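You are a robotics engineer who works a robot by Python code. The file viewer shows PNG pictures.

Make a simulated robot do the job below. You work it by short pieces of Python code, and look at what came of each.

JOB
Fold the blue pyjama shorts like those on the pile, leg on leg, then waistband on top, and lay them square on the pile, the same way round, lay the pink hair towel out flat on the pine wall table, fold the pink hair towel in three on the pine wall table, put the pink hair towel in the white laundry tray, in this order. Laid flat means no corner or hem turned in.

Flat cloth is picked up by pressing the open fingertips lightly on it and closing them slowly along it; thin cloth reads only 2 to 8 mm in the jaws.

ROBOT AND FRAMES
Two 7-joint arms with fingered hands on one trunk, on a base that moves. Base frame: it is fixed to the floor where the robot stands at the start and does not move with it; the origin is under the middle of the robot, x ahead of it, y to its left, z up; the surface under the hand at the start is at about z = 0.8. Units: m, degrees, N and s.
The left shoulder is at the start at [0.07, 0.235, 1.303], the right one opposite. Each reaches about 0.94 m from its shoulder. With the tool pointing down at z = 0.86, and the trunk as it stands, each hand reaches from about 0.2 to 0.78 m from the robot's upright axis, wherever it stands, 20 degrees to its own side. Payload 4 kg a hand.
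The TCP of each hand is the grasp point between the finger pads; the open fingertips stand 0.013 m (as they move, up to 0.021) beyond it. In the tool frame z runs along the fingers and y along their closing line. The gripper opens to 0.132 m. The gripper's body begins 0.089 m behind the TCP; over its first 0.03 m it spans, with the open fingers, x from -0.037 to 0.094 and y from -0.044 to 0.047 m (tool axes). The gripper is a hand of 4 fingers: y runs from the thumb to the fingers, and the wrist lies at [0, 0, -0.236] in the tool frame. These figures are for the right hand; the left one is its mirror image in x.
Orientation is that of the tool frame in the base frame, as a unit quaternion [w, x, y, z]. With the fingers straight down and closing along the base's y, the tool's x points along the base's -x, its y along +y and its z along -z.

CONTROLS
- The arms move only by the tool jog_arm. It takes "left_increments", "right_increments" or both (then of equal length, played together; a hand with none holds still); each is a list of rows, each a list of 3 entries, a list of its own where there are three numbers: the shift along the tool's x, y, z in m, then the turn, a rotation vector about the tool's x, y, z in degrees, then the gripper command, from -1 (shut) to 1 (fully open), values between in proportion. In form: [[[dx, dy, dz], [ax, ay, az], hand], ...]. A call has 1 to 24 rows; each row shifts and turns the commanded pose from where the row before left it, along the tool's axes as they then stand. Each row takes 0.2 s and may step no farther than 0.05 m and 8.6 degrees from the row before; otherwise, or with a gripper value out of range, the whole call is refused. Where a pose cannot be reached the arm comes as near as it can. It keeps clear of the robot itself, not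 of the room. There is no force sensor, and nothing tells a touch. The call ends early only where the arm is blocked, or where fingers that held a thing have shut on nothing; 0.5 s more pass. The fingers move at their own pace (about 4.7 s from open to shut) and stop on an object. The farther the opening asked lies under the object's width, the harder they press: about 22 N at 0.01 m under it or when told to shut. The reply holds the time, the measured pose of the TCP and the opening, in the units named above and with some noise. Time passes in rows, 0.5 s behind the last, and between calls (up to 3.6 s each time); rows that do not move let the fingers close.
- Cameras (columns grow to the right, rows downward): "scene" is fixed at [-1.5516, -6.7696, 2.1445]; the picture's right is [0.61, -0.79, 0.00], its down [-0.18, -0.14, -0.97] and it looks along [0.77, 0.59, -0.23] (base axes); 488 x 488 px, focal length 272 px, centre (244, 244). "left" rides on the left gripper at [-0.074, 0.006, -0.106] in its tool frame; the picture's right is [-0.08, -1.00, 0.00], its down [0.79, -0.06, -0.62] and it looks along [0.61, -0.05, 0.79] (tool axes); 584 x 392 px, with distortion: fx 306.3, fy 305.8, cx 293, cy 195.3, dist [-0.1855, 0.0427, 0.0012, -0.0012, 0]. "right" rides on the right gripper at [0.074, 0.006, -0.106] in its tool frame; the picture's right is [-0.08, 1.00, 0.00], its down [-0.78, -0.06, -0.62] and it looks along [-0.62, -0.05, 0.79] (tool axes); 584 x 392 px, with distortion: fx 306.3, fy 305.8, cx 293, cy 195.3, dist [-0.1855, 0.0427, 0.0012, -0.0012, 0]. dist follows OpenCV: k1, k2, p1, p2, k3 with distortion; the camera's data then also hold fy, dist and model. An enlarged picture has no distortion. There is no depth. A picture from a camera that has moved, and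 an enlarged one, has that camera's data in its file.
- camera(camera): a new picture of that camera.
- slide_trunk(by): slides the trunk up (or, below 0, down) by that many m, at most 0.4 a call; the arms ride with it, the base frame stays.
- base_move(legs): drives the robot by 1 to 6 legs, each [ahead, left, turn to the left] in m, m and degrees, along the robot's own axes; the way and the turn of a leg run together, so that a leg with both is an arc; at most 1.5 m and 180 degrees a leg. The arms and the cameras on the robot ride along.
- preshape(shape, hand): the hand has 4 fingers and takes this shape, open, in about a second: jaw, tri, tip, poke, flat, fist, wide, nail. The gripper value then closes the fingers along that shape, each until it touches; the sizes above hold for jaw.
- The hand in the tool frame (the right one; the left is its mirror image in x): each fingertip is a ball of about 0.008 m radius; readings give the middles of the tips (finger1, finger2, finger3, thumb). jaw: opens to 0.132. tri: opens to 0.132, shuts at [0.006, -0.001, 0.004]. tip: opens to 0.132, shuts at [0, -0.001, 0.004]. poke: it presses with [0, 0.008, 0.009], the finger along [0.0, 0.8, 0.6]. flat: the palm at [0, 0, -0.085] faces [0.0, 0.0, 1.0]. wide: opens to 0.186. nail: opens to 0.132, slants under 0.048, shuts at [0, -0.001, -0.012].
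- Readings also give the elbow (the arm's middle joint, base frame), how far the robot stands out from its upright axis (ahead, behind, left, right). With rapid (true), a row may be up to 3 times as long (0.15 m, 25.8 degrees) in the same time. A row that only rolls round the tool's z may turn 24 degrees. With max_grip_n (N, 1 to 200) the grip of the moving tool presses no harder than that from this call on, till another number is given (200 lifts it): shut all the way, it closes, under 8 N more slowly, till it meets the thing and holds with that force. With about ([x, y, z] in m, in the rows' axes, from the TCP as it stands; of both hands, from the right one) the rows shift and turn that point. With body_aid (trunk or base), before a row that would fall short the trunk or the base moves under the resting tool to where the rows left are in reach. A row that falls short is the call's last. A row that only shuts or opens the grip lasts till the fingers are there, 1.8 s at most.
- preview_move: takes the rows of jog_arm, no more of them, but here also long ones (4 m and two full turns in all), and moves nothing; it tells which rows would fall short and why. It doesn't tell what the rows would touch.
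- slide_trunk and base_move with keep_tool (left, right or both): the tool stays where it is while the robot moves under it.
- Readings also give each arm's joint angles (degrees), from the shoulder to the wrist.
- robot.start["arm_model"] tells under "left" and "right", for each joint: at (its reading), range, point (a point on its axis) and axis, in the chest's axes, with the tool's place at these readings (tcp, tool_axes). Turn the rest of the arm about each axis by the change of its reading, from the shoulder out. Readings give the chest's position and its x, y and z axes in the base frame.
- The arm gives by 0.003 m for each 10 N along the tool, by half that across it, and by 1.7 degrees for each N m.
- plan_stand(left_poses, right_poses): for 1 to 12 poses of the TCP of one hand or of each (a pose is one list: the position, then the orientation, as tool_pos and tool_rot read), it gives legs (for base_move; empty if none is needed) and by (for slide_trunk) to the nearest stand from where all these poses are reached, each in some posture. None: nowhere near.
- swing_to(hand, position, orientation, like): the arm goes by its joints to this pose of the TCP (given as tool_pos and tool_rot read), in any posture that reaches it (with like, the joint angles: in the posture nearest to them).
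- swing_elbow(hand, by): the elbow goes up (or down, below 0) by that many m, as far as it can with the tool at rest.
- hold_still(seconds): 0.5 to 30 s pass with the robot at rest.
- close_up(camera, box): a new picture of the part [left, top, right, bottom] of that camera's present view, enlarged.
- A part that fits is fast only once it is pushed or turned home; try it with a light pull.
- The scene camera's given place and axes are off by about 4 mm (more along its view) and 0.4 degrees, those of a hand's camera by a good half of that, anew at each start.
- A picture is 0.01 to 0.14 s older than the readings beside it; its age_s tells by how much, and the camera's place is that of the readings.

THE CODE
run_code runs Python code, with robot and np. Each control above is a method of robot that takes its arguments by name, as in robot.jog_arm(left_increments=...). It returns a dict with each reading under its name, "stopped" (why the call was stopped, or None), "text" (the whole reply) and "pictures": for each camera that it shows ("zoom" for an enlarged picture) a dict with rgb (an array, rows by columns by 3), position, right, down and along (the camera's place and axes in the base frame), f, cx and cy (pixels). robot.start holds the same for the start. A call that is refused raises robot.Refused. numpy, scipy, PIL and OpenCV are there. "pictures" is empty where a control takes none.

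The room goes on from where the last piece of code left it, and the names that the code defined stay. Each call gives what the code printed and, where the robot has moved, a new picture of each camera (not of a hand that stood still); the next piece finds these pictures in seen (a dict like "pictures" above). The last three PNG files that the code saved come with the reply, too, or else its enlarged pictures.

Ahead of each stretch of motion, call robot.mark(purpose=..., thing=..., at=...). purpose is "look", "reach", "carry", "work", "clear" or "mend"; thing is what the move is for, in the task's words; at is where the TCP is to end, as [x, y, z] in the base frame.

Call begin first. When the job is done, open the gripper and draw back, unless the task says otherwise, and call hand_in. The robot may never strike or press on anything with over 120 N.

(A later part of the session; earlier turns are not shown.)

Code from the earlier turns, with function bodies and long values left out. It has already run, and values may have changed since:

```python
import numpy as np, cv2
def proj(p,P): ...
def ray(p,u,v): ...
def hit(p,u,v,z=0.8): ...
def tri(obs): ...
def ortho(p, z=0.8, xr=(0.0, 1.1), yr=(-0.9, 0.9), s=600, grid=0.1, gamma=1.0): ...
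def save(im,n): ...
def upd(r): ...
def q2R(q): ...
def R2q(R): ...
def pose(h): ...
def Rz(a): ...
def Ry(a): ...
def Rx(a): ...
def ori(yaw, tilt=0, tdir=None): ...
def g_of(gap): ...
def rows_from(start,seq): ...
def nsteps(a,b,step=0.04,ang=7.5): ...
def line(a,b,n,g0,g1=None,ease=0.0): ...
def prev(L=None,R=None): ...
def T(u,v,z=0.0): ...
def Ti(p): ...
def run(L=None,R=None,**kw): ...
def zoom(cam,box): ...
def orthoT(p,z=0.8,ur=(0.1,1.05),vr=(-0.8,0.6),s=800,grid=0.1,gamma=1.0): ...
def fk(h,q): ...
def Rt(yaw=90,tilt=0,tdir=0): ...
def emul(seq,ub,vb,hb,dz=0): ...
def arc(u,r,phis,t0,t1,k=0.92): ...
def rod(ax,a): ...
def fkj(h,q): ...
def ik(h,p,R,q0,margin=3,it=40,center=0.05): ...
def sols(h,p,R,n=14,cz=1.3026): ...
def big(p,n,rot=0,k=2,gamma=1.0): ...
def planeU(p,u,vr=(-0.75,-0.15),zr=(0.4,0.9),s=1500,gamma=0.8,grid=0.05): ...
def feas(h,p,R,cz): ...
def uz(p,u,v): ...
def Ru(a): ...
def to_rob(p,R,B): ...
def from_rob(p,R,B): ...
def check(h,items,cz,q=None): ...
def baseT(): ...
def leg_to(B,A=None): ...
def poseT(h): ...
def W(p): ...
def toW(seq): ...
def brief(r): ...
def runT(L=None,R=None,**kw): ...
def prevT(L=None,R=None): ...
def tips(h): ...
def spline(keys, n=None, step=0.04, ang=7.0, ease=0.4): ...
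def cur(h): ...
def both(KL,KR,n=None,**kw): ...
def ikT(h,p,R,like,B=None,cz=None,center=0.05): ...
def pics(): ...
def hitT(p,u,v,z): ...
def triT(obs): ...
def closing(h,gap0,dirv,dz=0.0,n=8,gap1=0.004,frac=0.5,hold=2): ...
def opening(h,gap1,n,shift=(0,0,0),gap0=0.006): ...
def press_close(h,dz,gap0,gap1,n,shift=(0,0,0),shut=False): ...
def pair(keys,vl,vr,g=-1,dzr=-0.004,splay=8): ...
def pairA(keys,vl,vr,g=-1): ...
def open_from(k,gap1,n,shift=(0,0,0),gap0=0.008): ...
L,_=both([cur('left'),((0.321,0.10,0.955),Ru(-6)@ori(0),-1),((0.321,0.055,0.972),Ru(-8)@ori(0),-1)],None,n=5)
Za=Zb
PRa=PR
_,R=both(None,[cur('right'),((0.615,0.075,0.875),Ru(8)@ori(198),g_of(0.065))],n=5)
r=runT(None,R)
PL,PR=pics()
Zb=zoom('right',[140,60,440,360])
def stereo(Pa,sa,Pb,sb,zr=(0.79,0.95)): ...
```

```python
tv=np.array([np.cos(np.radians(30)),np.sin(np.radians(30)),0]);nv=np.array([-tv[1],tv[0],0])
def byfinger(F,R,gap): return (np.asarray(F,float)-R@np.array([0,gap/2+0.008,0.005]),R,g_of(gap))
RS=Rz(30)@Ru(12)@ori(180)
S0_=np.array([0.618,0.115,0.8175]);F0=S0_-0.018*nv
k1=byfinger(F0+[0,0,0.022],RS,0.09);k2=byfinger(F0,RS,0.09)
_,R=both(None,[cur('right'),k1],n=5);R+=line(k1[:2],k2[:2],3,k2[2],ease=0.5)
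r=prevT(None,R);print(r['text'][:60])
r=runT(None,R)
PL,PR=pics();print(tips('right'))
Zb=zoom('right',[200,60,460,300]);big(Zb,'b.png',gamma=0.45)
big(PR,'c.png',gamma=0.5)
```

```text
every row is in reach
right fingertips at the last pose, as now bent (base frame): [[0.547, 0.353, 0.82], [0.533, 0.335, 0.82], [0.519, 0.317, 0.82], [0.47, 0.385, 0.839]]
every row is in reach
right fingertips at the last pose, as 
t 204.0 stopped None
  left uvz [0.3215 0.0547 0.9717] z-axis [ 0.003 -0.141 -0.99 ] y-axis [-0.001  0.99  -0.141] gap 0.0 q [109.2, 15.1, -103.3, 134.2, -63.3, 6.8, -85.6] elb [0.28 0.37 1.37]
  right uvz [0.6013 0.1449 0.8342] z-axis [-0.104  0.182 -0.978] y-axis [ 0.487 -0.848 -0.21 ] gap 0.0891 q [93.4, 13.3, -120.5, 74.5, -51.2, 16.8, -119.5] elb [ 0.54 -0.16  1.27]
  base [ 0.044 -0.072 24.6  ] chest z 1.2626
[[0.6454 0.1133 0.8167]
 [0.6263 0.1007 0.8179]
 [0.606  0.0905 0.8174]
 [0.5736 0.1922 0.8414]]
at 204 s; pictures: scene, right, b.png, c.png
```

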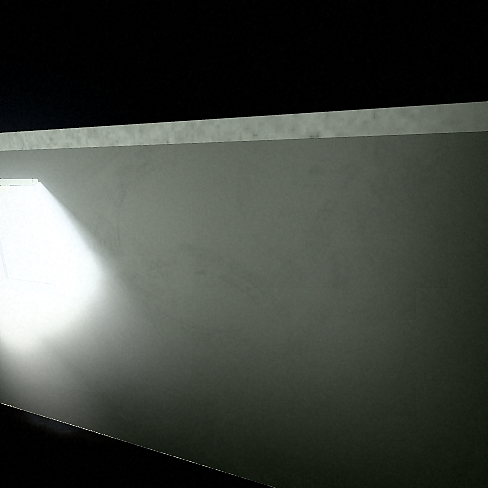

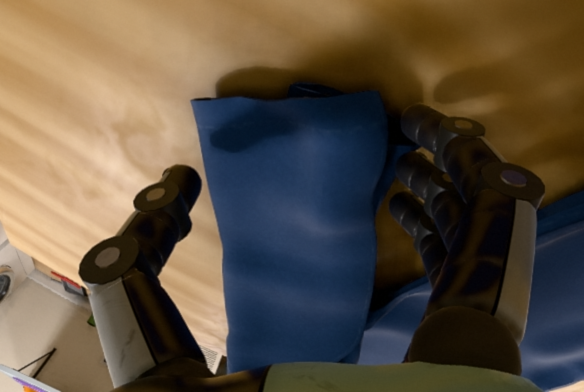

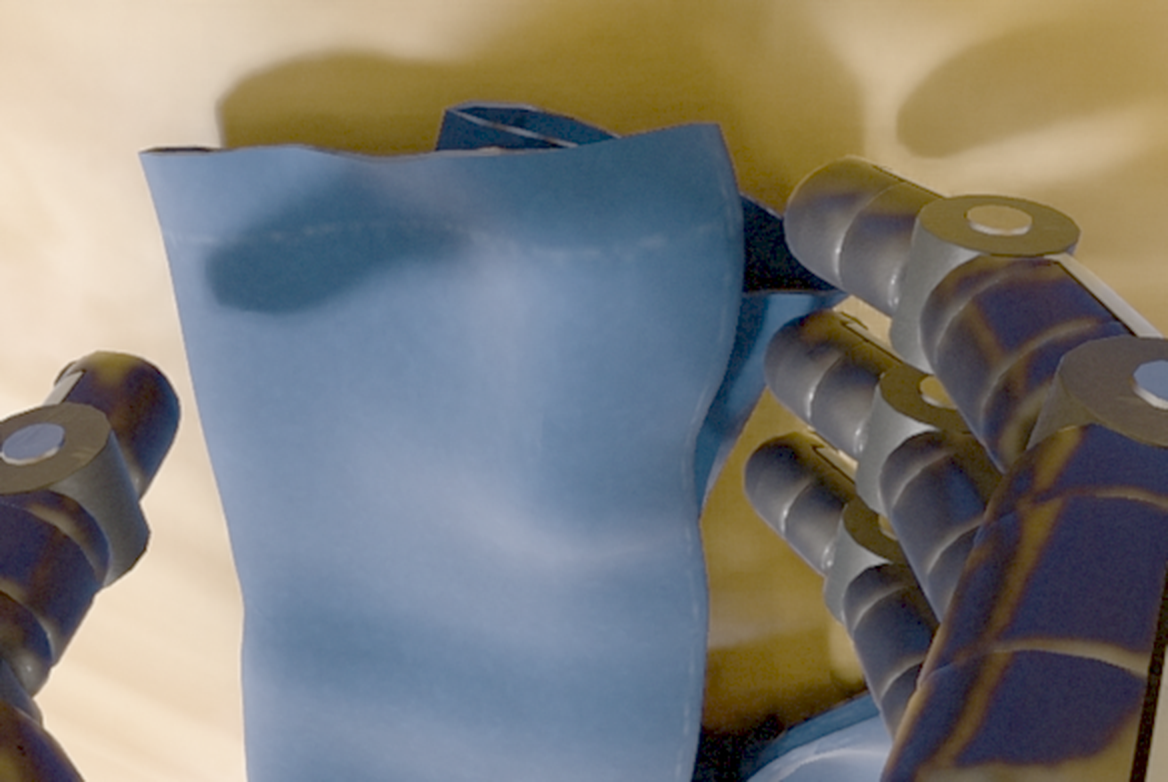

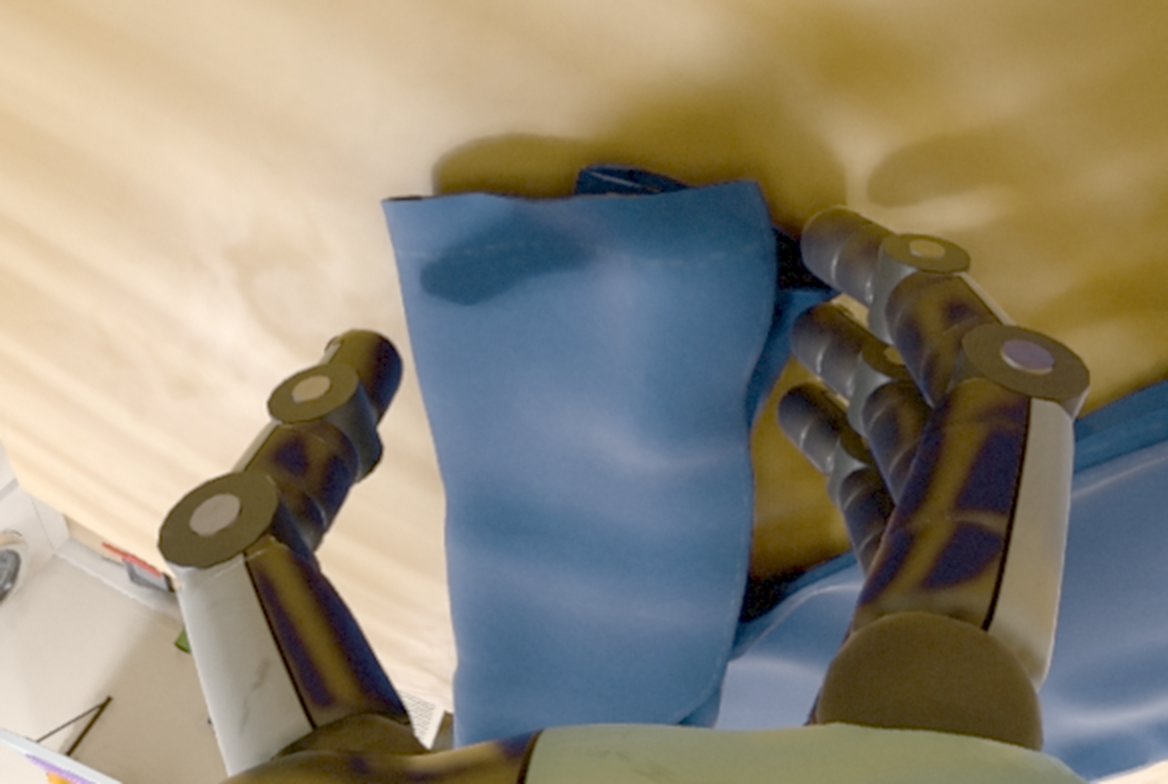

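```python
print(Ti(Zb['position']))
print('corner',triT([(Za,456/2,194/2),(Zb,718/2,124/2)]))
print('rfold',triT([(Za,600/2,220/2),(Zb,848/2,293/2)]))
stereo(Za,[(490,225),(528,268),(558,320),(585,362),(640,402),(690,452),(735,520),(768,575)],Zb,[(718,124),(735,175),(744,220),(742,300),(725,380),(700,435),(696,490),(705,560),(707,640),(700,720),(695,780)])
```

```text
[0.67913817 0.15799495 0.9373    ]
corner (array([0.6434, 0.1309, 0.8096]), [array([-0.4, -0.7]), array([-0.2,  1.4])])
rfold (array([0.6308, 0.0982, 0.8044]), [array([0.2, 0.5]), array([ 0.3, -0.8])])
[0.638 0.123 0.816] 0.04
[0.627 0.115 0.818] 0.22
[0.613 0.11  0.82 ] 0.11
[0.6   0.104 0.82 ] 0.33
[0.583 0.091 0.817] 0.33
[0.565 0.078 0.819] 0.3
[0.546 0.066 0.827] 0.29
[0.522 0.056 0.828] 21.32
at 204 s; pictures: none, as the robot has not moved
```

```python
F1=F0-0.011*tv+[0,0,-0.0028]
R=[byfinger(F0-0.006*tv+[0,0,-0.0015],RS,0.09),byfinger(F1,RS,0.09)]
n=7
for i in range(1,n+1): R.append(byfinger(F1+0.04*nv*i/n+[0,0,0.002*max(0,(i-4)/3)],RS,0.09-0.021*i/n))
r=runT(None,R)
PL,PR=pics();print(tips('right'))
Zb=zoom('right',[200,60,460,300]);big(Zb,'b.png',gamma=0.45)
big(PR,'c.png',gamma=0.5)
```

```text
t 206.0 stopped None
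  left uvz [0.3214 0.0547 0.9717] z-axis [ 0.003 -0.141 -0.99 ] y-axis [-0.001  0.99  -0.141] gap 0.0 q [109.2, 15.1, -103.3, 134.2, -63.3, 6.8, -85.6] elb [0.28 0.37 1.37]
  right uvz [0.5778 0.1628 0.8298] z-axis [-0.104  0.18  -0.978] y-axis [ 0.487 -0.848 -0.208] gap 0.0709 q [92.5, 11.2, -119.4, 75.5, -51.4, 14.8, -116.6] elb [ 0.54 -0.15  1.26]
  base [ 0.044 -0.072 24.6  ] chest z 1.2626
[[0.6183 0.1391 0.8155]
 [0.5989 0.1272 0.8162]
 [0.578  0.1156 0.8153]
 [0.5556 0.2014 0.8349]]
at 206 s; pictures: scene, right, b.png, c.png
```

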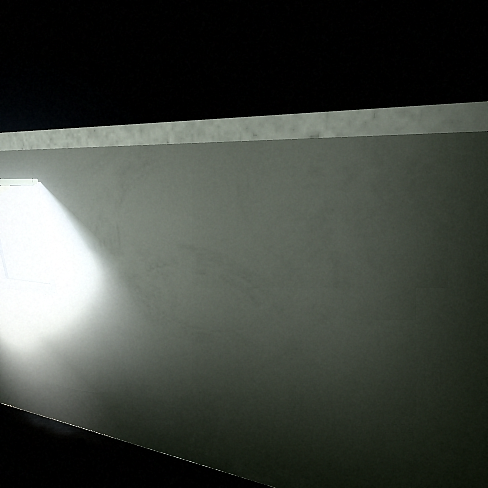

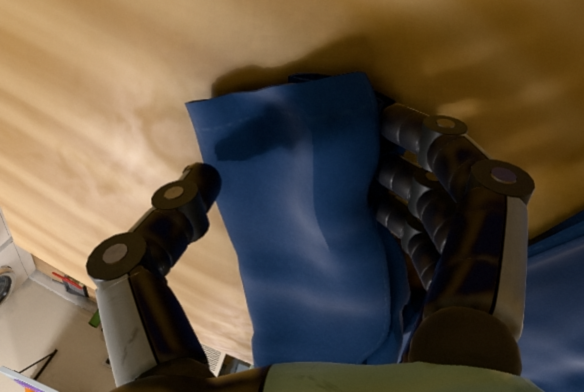

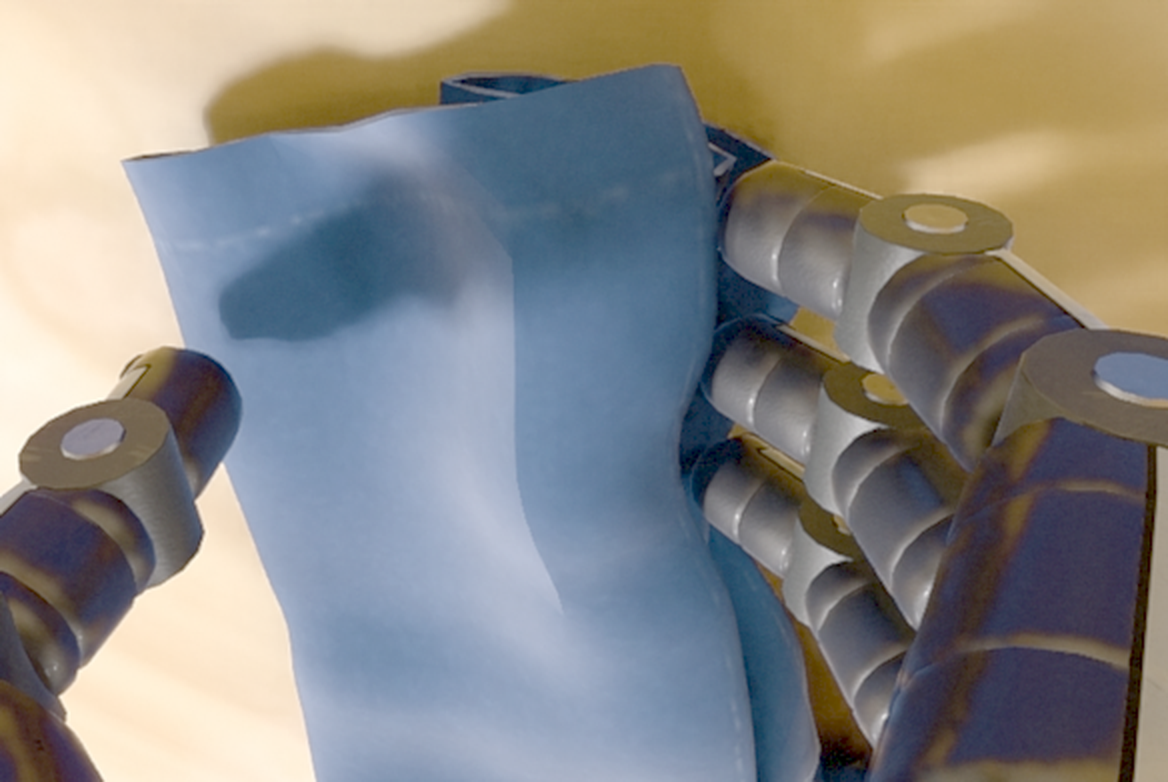

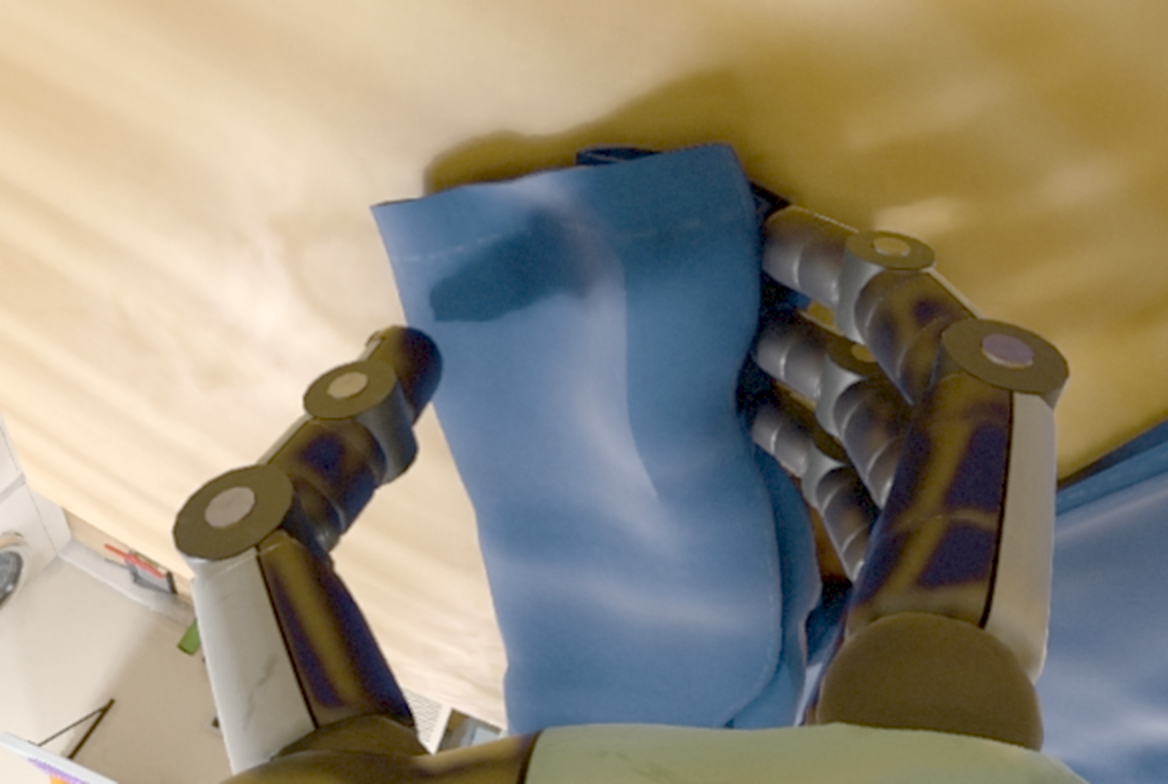

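```python
def bythumb(Tm,R,gap): return (np.asarray(Tm,float)-R@np.array([0,-gap/2-0.010,0.004]),R,g_of(gap))
def RT_(a): return Rz(30)@Ru(a)@ori(180)
TH0=np.array([0.569,0.179,0.8095])
R=[bythumb((0.559,0.196,0.838),RT_(11),0.068),bythumb((0.563,0.189,0.839),RT_(11),0.061),bythumb((0.567,0.183,0.837),RT_(11),0.054),bythumb((0.569,0.179,0.833),RT_(9),0.049),bythumb((0.569,0.179,0.826),RT_(4),0.049),bythumb((0.569,0.179,0.818),RT_(-3),0.049),bythumb((0.569,0.179,0.812),RT_(-8),0.049),bythumb(TH0,RT_(-10),0.049)]
for k in R: print(np.round(k[0]+k[1]@np.array([0,(k[2]+1)/2*0.132/2+0.008,0.005]),4))
r=prevT(None,R);print(r['text'][:60])
r=runT(None,R)
PL,PR=pics();print(tips('right'))
Zb=zoom('right',[180,60,440,300]);big(Zb,'b.png',gamma=0.45)
big(PR,'c.png',gamma=0.5)
```

```text
[0.6011 0.1231 0.8206]
[0.6017 0.122  0.8229]
[0.6022 0.122  0.8223]
[0.602  0.1218 0.8215]
[0.6024 0.1212 0.8203]
[0.6025 0.121  0.8205]
[0.6022 0.1214 0.8203]
[0.6021 0.1217 0.8201]
every row is in reach
right fingertips at the last pose, as now bent (base frame): [[0.534, 0.35, 0.822], [0.52, 0.332, 0.822], [0.506, 0.314, 0.822], [0.452, 0.385, 0.808]]
every row is in reach
right fingertips at the last pose, as 
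t 208.2 stopped None
  left uvz [0.321  0.0547 0.9718] z-axis [ 0.003 -0.141 -0.99 ] y-axis [-0.001  0.99  -0.141] gap 0.0 q [109.2, 15.1, -103.3, 134.2, -63.3, 6.8, -85.7] elb [0.28 0.37 1.37]
  right uvz [0.585  0.1508 0.8224] z-axis [ 0.086 -0.148 -0.985] y-axis [ 0.491 -0.854  0.171] gap 0.0481 q [93.5, -6.8, -127.6, 62.6, -66.1, 15.6, -113.8] elb [ 0.49 -0.05  1.27]
  base [ 0.044 -0.072 24.6  ] chest z 1.2626
[[0.6213 0.1338 0.8225]
 [0.602  0.1227 0.8224]
 [0.5808 0.111  0.8218]
 [0.5694 0.1786 0.813 ]]
at 208 s; pictures: scene, right, b.png, c.png
```

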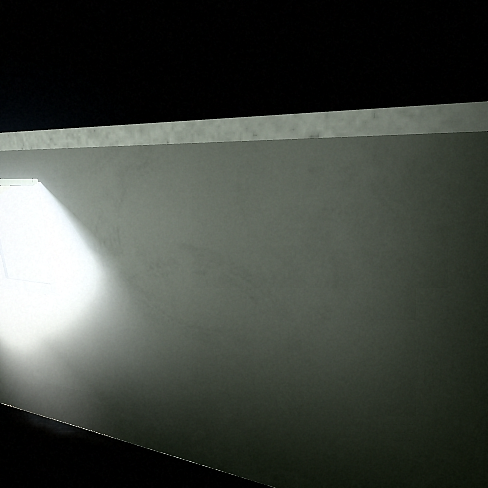

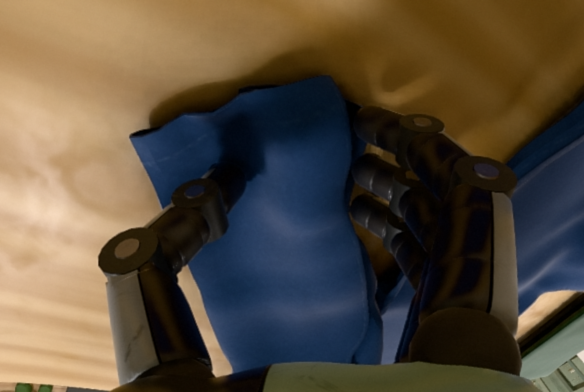

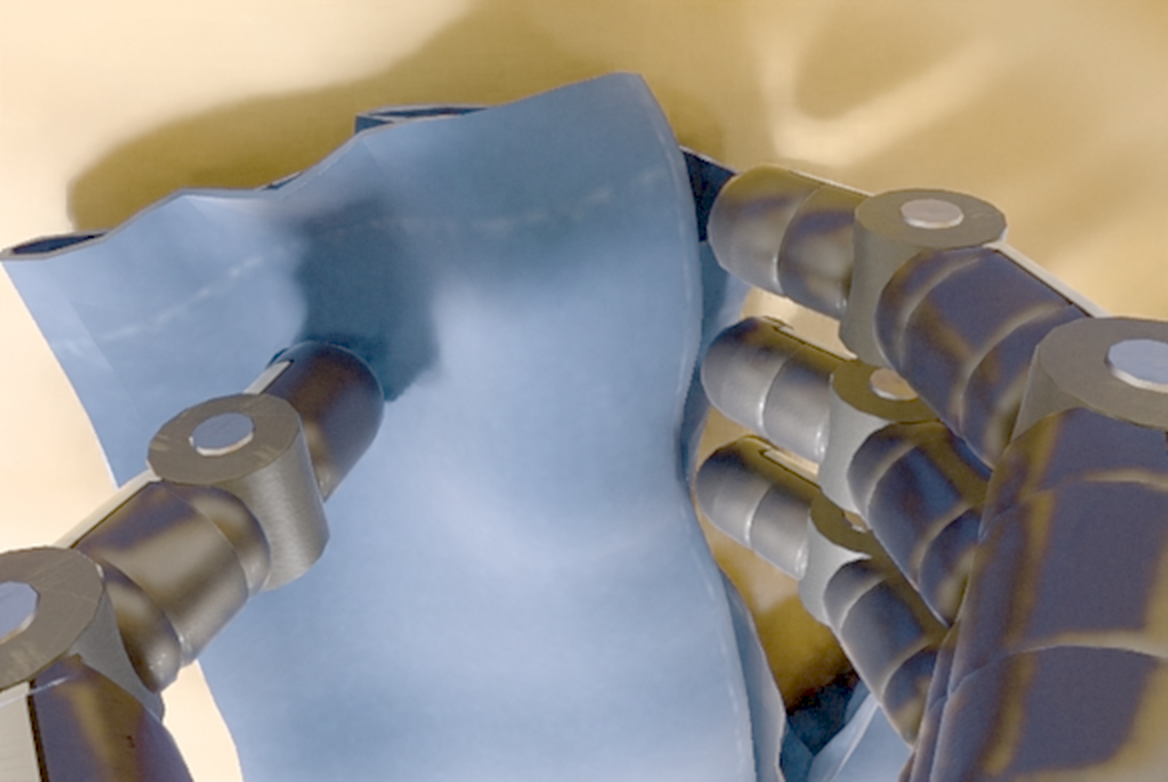

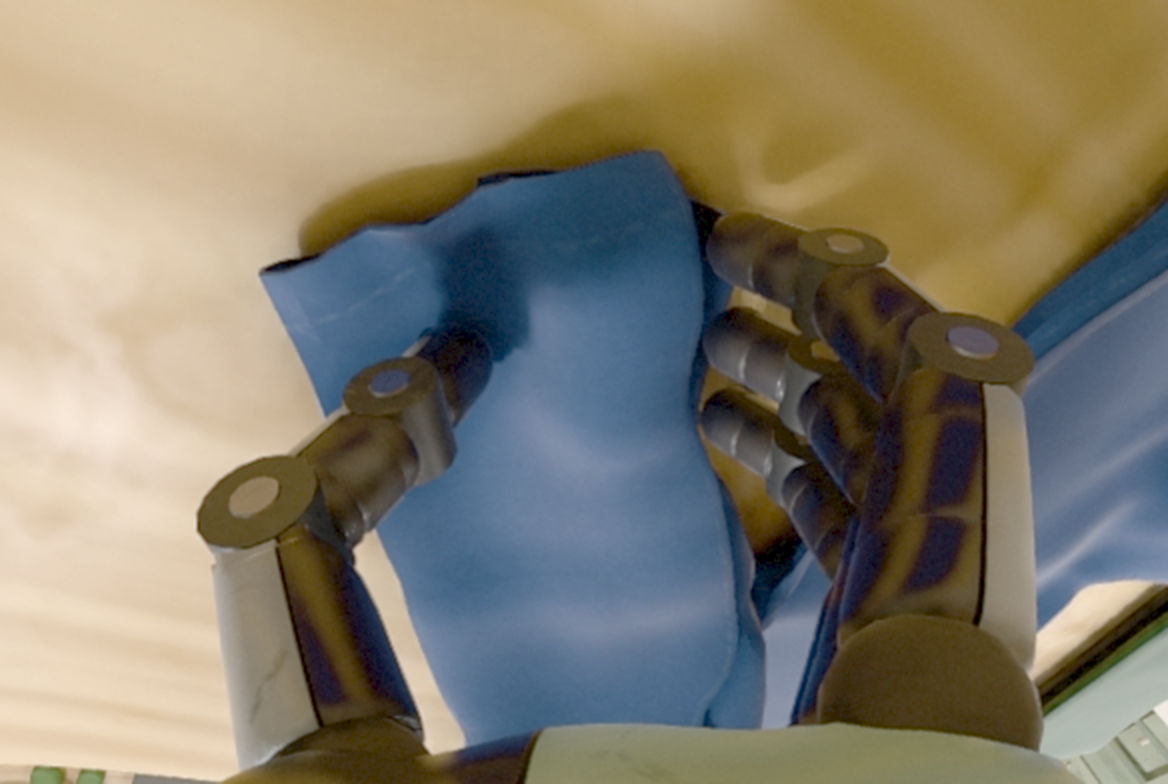

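```python
n=10;R=[]
for i in range(1,n+1):
    gp=0.049+(0.004-0.049)*i/n;d=gp+0.018;dz=0.0085+(0.0045-0.0085)*i/n+0.001
    R.append(bythumb((0.569,0.179,0.8105),RT_(-np.degrees(np.arcsin(dz/d))),gp))
R+=[(R[-1][0],R[-1][1],-1.0)]*2
r=prevT(None,R);print(r['text'][:60])
r=runT(None,R)
PL,PR=pics();print(tips('right'))
Zb=zoom('right',[180,60,440,300]);big(Zb,'b.png',gamma=0.45)
big(PR,'c.png',gamma=0.5)
```

```text
every row is in reach
right fingertips at the last pose, as now bent (base frame): [[0.508, 0.371, 0.818], [0.494, 0.352, 0.818], [0.48, 0.334, 0.817], [0.444, 0.391, 0.803]]
every row is in reach
right fingertips at the last pose, as 
t 211.1 stopped None
  left uvz [0.3209 0.0551 0.9718] z-axis [ 0.003 -0.141 -0.99 ] y-axis [-0.001  0.99  -0.141] gap 0.0 q [109.2, 15.1, -103.3, 134.2, -63.3, 6.8, -85.7] elb [0.28 0.37 1.37]
  right uvz [0.5748 0.1702 0.8163] z-axis [ 0.123 -0.22  -0.968] y-axis [ 0.489 -0.835  0.252] gap 0.0148 q [91.0, -15.9, -131.6, 52.0, -69.9, 19.5, -115.4] elb [ 0.45 -0.01  1.25]
  base [ 0.044 -0.072 24.6  ] chest z 1.2625
[[0.6002 0.1706 0.8158]
 [0.5831 0.1555 0.8154]
 [0.5611 0.1474 0.8164]
 [0.5704 0.1783 0.8142]]
at 211 s; pictures: scene, right, b.png, c.png
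```

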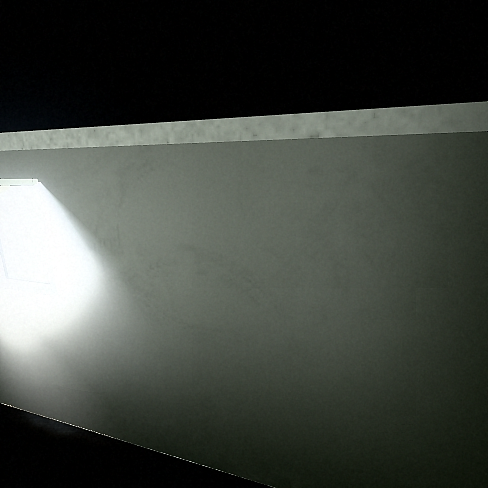

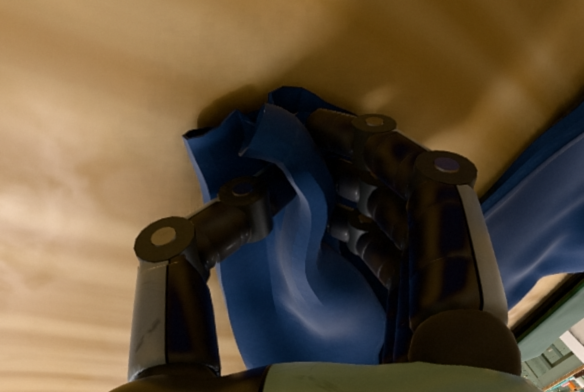

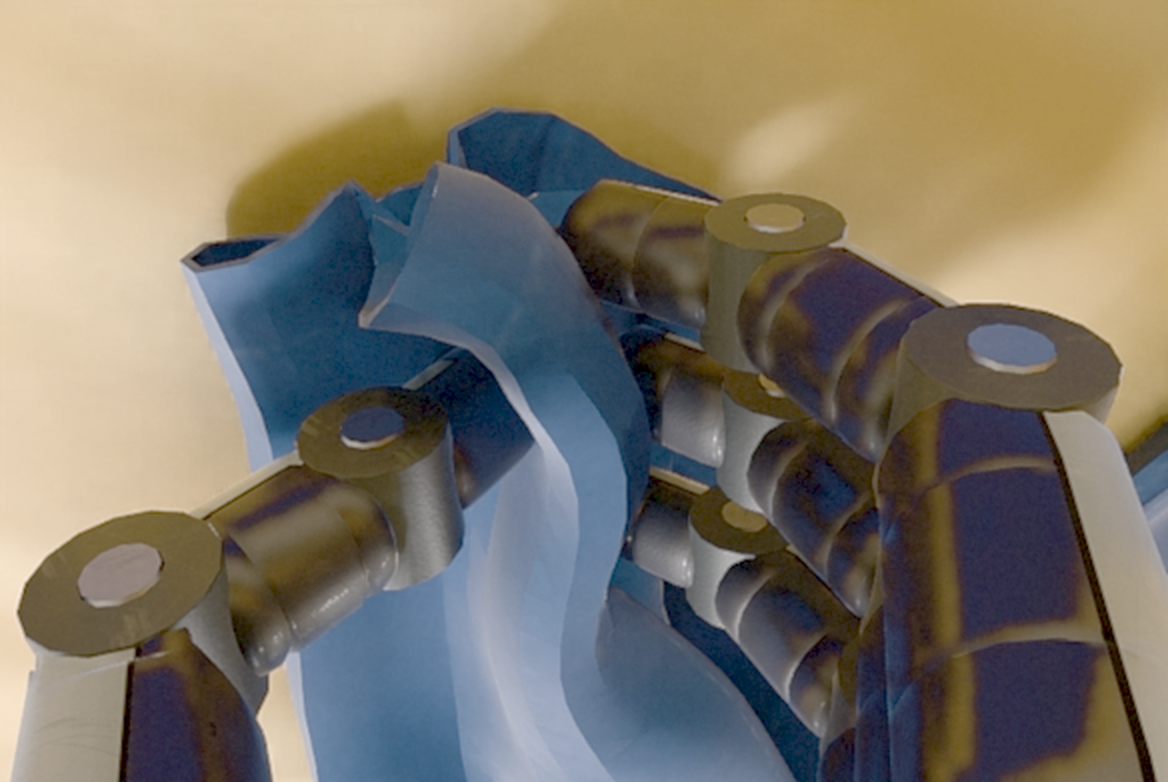

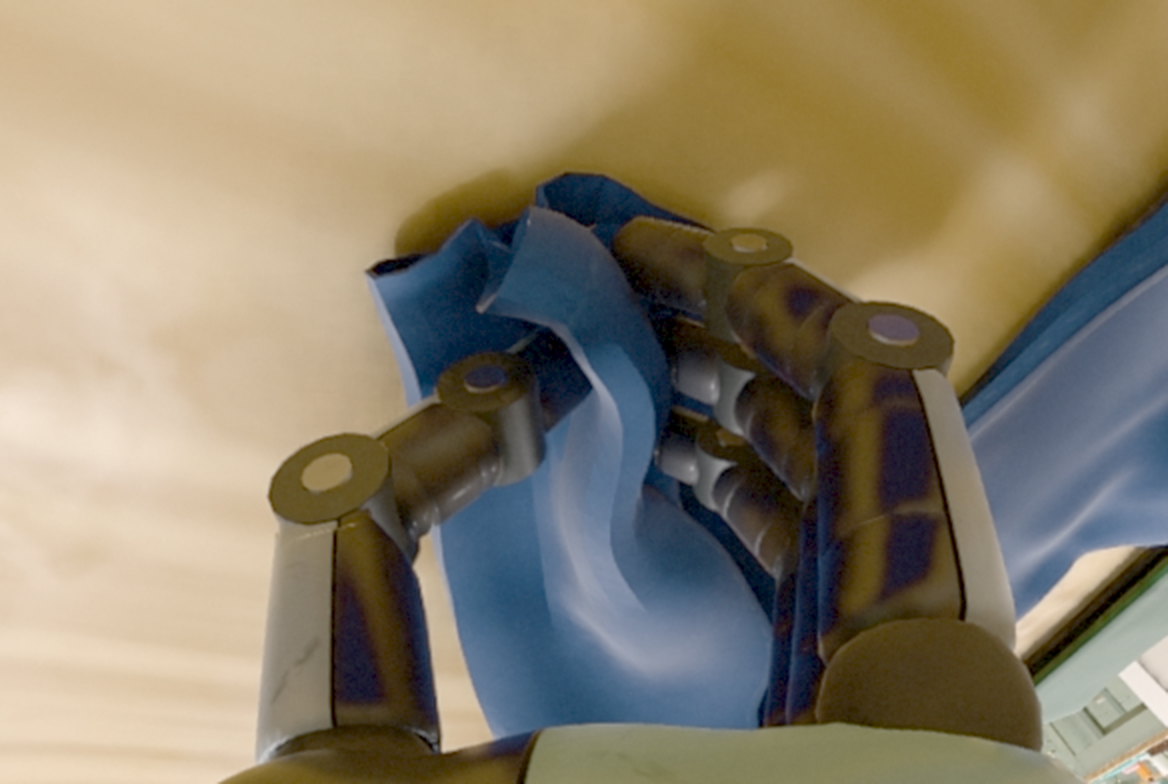

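```python
robot.mark(purpose='work',thing='blue pyjama shorts, leg on leg',at=W((0.60,0.13,0.92)))
pr,Rr,_=cur('right')
_,R=both(None,[(pr,Rr,-1),(pr+[0.002,-0.004,0.035],Rz(28)@Ru(-10)@ori(180),-1),((0.595,0.14,0.915),Rz(20)@Ru(-3)@ori(180),-1)],n=7)
r=prevT(None,R);print(r['text'][:60])
r=runT(None,R)
PL,PR=pics();print(tips('right'))
Zb=zoom('right',[180,60,440,300]);big(Zb,'b.png',gamma=0.45)
big(PR,'c.png',gamma=0.5)
```

```text
every row is in reach
right fingertips at the last pose, as now bent (base frame): [[0.524, 0.358, 0.91], [0.51, 0.339, 0.909], [0.49, 0.327, 0.911], [0.493, 0.358, 0.913]]
every row is in reach
right fingertips at the last pose, as 
t 213.0 stopped None
  left uvz [0.3215 0.0545 0.9718] z-axis [ 0.003 -0.141 -0.99 ] y-axis [-0.001  0.99  -0.141] gap 0.0 q [109.2, 15.1, -103.3, 134.2, -63.3, 6.8, -85.6] elb [0.28 0.37 1.37]
  right uvz [0.5942 0.1395 0.9134] z-axis [ 0.021 -0.044 -0.999] y-axis [ 0.343 -0.938  0.049] gap 0.0127 q [102.0, 5.1, -118.0, 74.8, -69.5, 17.2, -105.5] elb [ 0.52 -0.11  1.32]
  base [ 0.044 -0.072 24.6  ] chest z 1.2625
[[0.6191 0.1379 0.9109]
 [0.5997 0.1249 0.9092]
 [0.576  0.1233 0.9101]
 [0.5912 0.1485 0.9132]]
at 213 s; pictures: scene, right, b.png, c.png
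```

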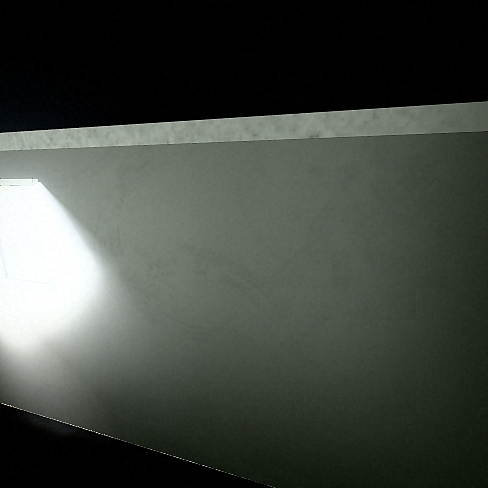

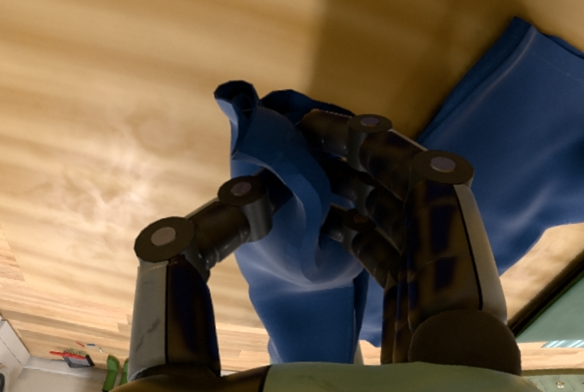

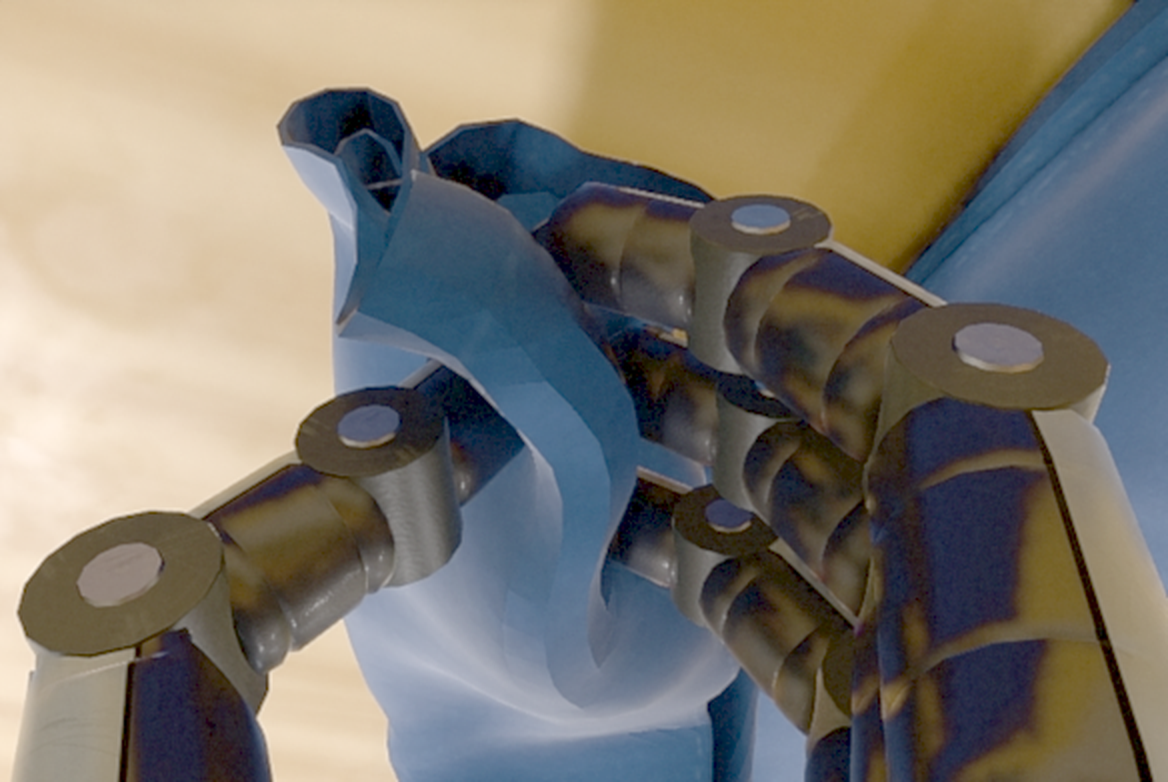

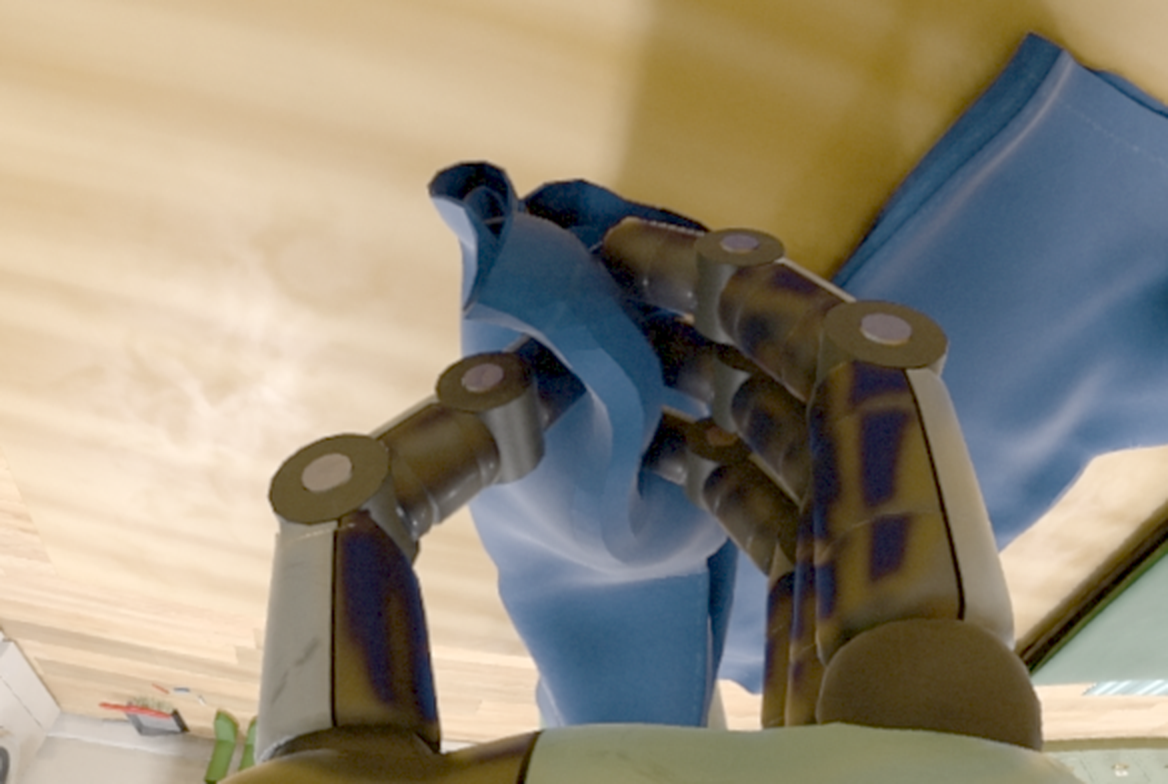

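```python
robot.mark(purpose='mend',thing='blue pyjama shorts, left hem',at=W((0.62,0.08,0.97)))
_,R=both(None,[cur('right'),((0.62,0.085,0.965),Rz(8)@Ru(-10)@ori(180,5,0),-1)],n=5)
R+=[R[-1]]*4
r=prevT(None,R);print(r['text'][:60])
r=runT(None,R,max_grip_n=1)
PL,PR=pics();print(tips('right'))
Zb=zoom('right',[180,40,440,280]);big(Zb,'b.png',gamma=0.45)
big(PR,'c.png',gamma=0.5);big(PL,'a.png',gamma=0.5)
```

```text
every row is in reach
right fingertips at the last pose, as now bent (base frame): [[0.568, 0.313, 0.966], [0.551, 0.297, 0.963], [0.528, 0.291, 0.962], [0.538, 0.318, 0.963]]
every row is in reach
right fingertips at the last pose, as 
t 215.2 stopped None
  left uvz [0.3215 0.0547 0.9718] z-axis [ 0.003 -0.141 -0.99 ] y-axis [-0.001  0.99  -0.141] gap 0.0 q [109.3, 15.1, -103.2, 134.2, -63.3, 6.9, -85.6] elb [0.28 0.37 1.37]
  right uvz [0.6193 0.0849 0.9651] z-axis [ 0.108 -0.165 -0.98 ] y-axis [ 0.132 -0.975  0.179] gap 0.0074 q [111.2, 6.4, -123.4, 80.9, -73.6, 20.3, -93.1] elb [ 0.51 -0.13  1.37]
  base [ 0.044 -0.072 24.6  ] chest z 1.262
[[0.6444 0.0762 0.9639]
 [0.6215 0.0725 0.9615]
 [0.5985 0.0694 0.961 ]
 [0.6178 0.0968 0.9597]]
at 215 s; pictures: scene, right, b.png, c.png, a.png
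```

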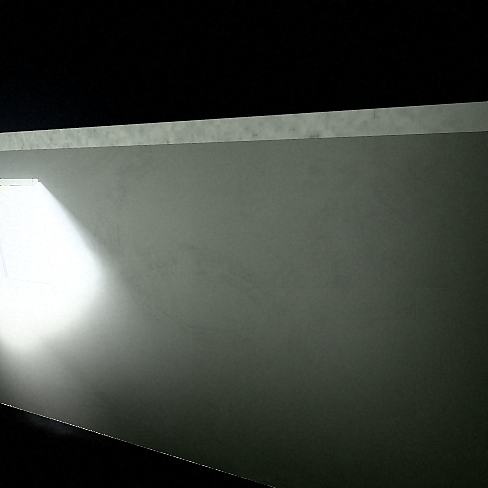

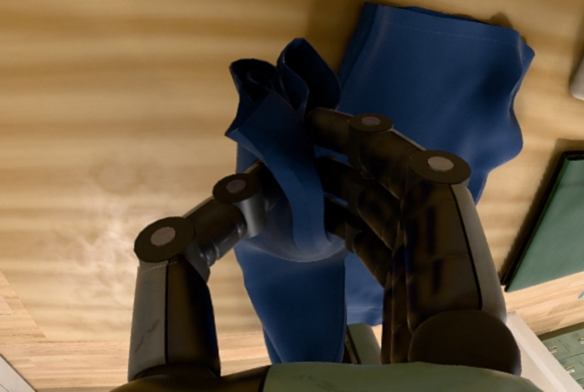

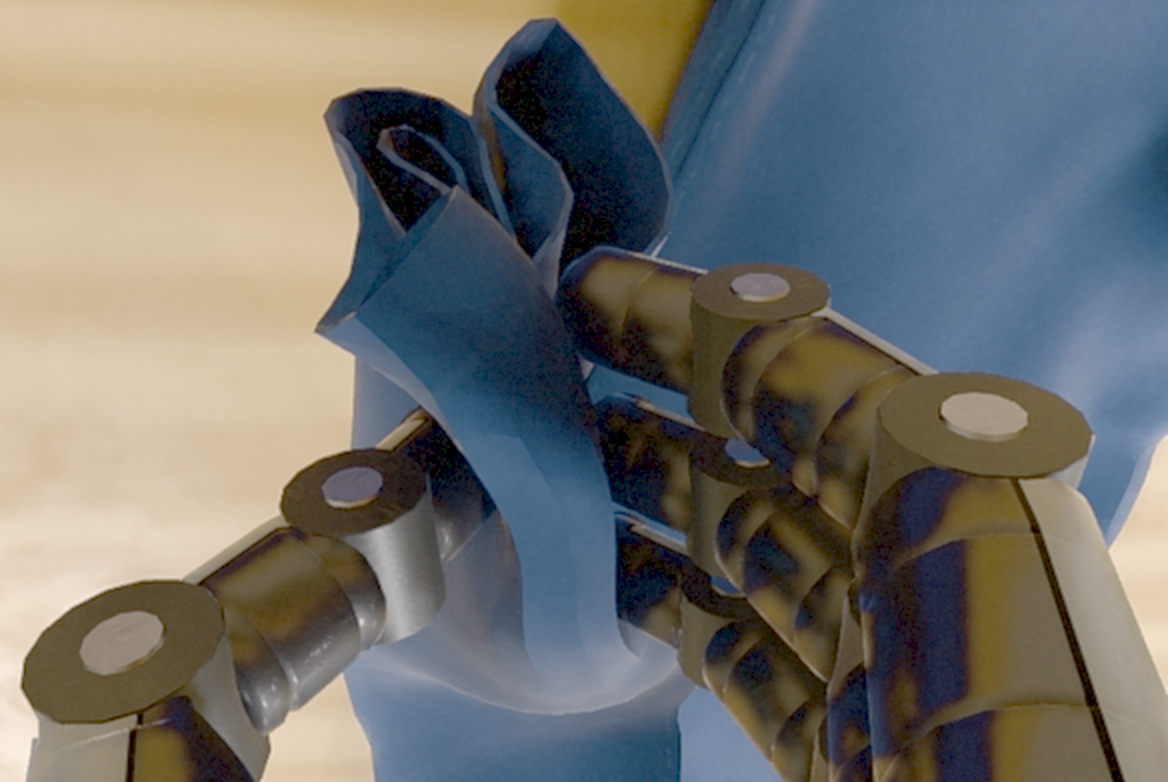

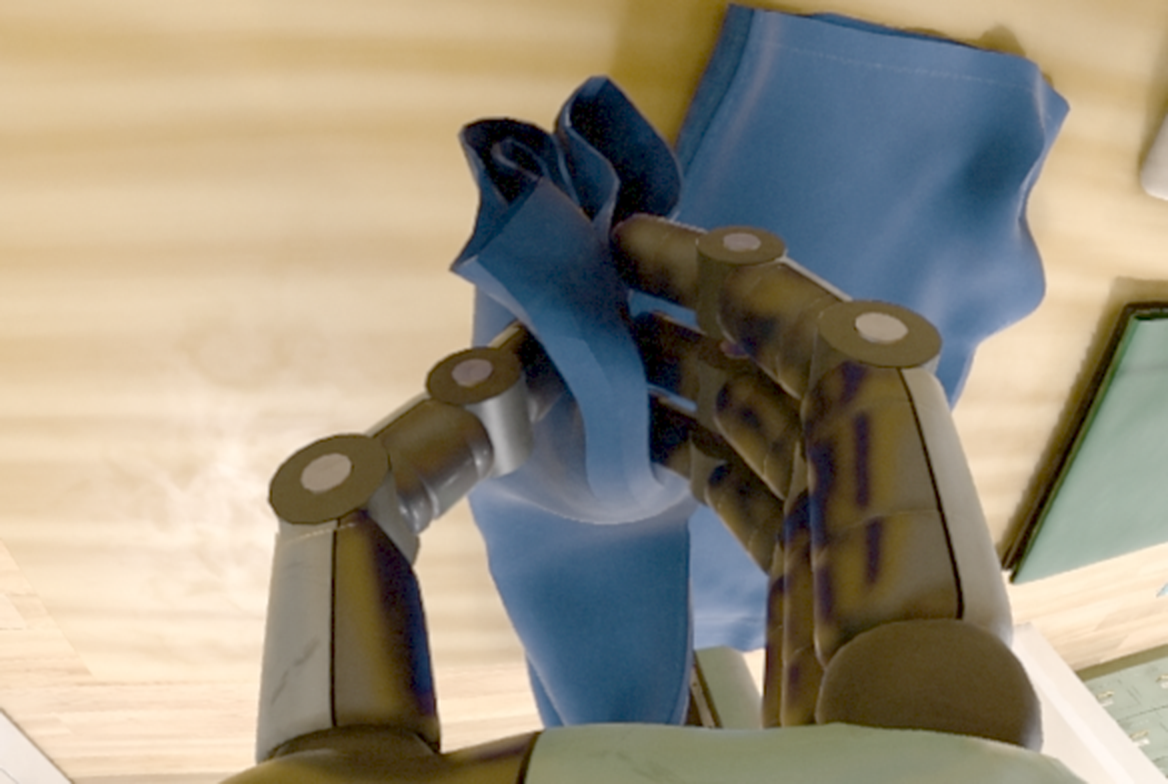

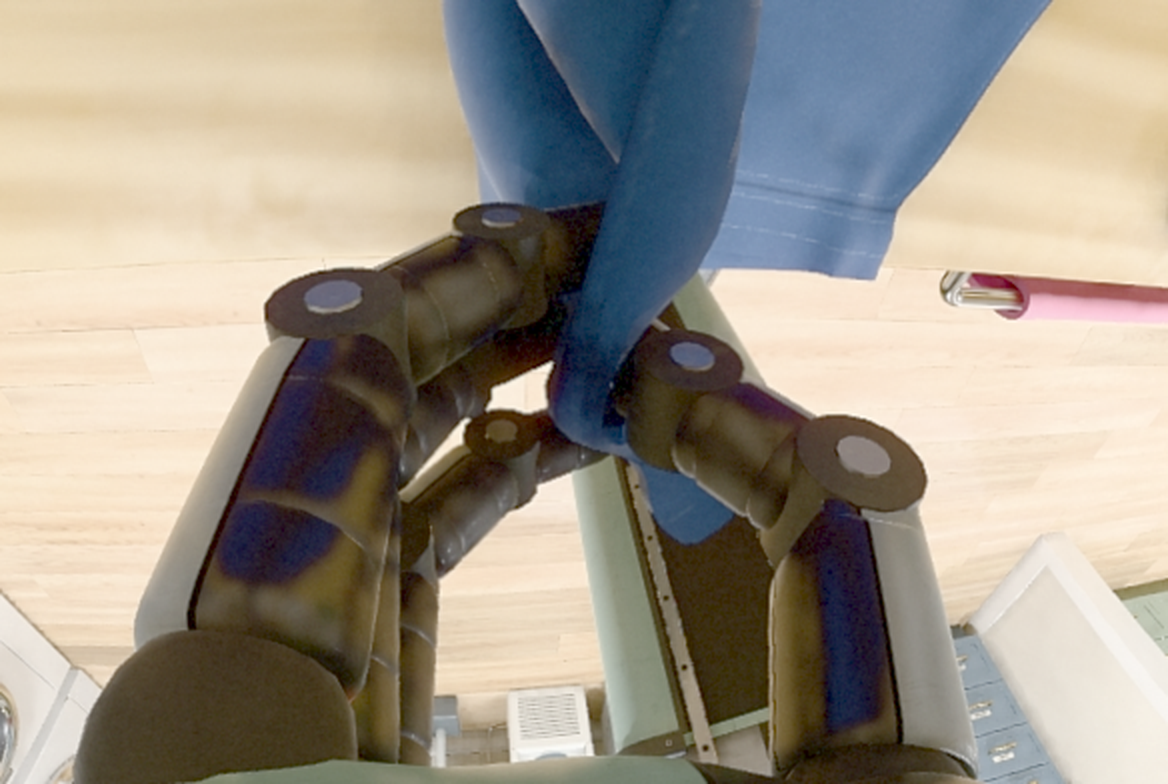

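```python
_,R=both(None,[cur('right'),((0.648,0.055,1.018),Rz(4)@Ru(-10)@ori(180,12,0),-1)],n=6)
R+=[R[-1]]*4
r=prevT(None,R);print(r['text'][:60])
r=runT(None,R)
PL,PR=pics();print(tips('right'))
Zb=zoom('right',[180,20,440,260]);big(Zb,'b.png',gamma=0.45)
big(PR,'c.png',gamma=0.5);big(PL,'a.png',gamma=0.5)
```

```text
every row is in reach
right fingertips at the last pose, as now bent (base frame): [[0.607, 0.293, 1.02], [0.588, 0.283, 1.014], [0.567, 0.273, 1.01], [0.576, 0.305, 1.013]]
every row is in reach
right fingertips at the last pose, as 
t 217.5 stopped None
  left uvz [0.3216 0.0546 0.9718] z-axis [ 0.003 -0.141 -0.99 ] y-axis [-0.001  0.99  -0.141] gap 0.0 q [109.2, 15.1, -103.3, 134.2, -63.3, 6.8, -85.6] elb [0.28 0.37 1.37]
  right uvz [0.6487 0.0549 1.0177] z-axis [ 0.218 -0.154 -0.964] y-axis [ 0.073 -0.982  0.174] gap 0.0044 q [118.6, 11.2, -124.6, 87.9, -73.9, 17.4, -89.8] elb [ 0.51 -0.16  1.41]
  base [ 0.044 -0.072 24.6  ] chest z 1.2628
[[0.673  0.0463 1.0194]
 [0.6501 0.0434 1.0145]
 [0.6275 0.0412 1.0091]
 [0.6485 0.0662 1.011 ]]
at 218 s; pictures: scene, right, b.png, c.png, a.png
```

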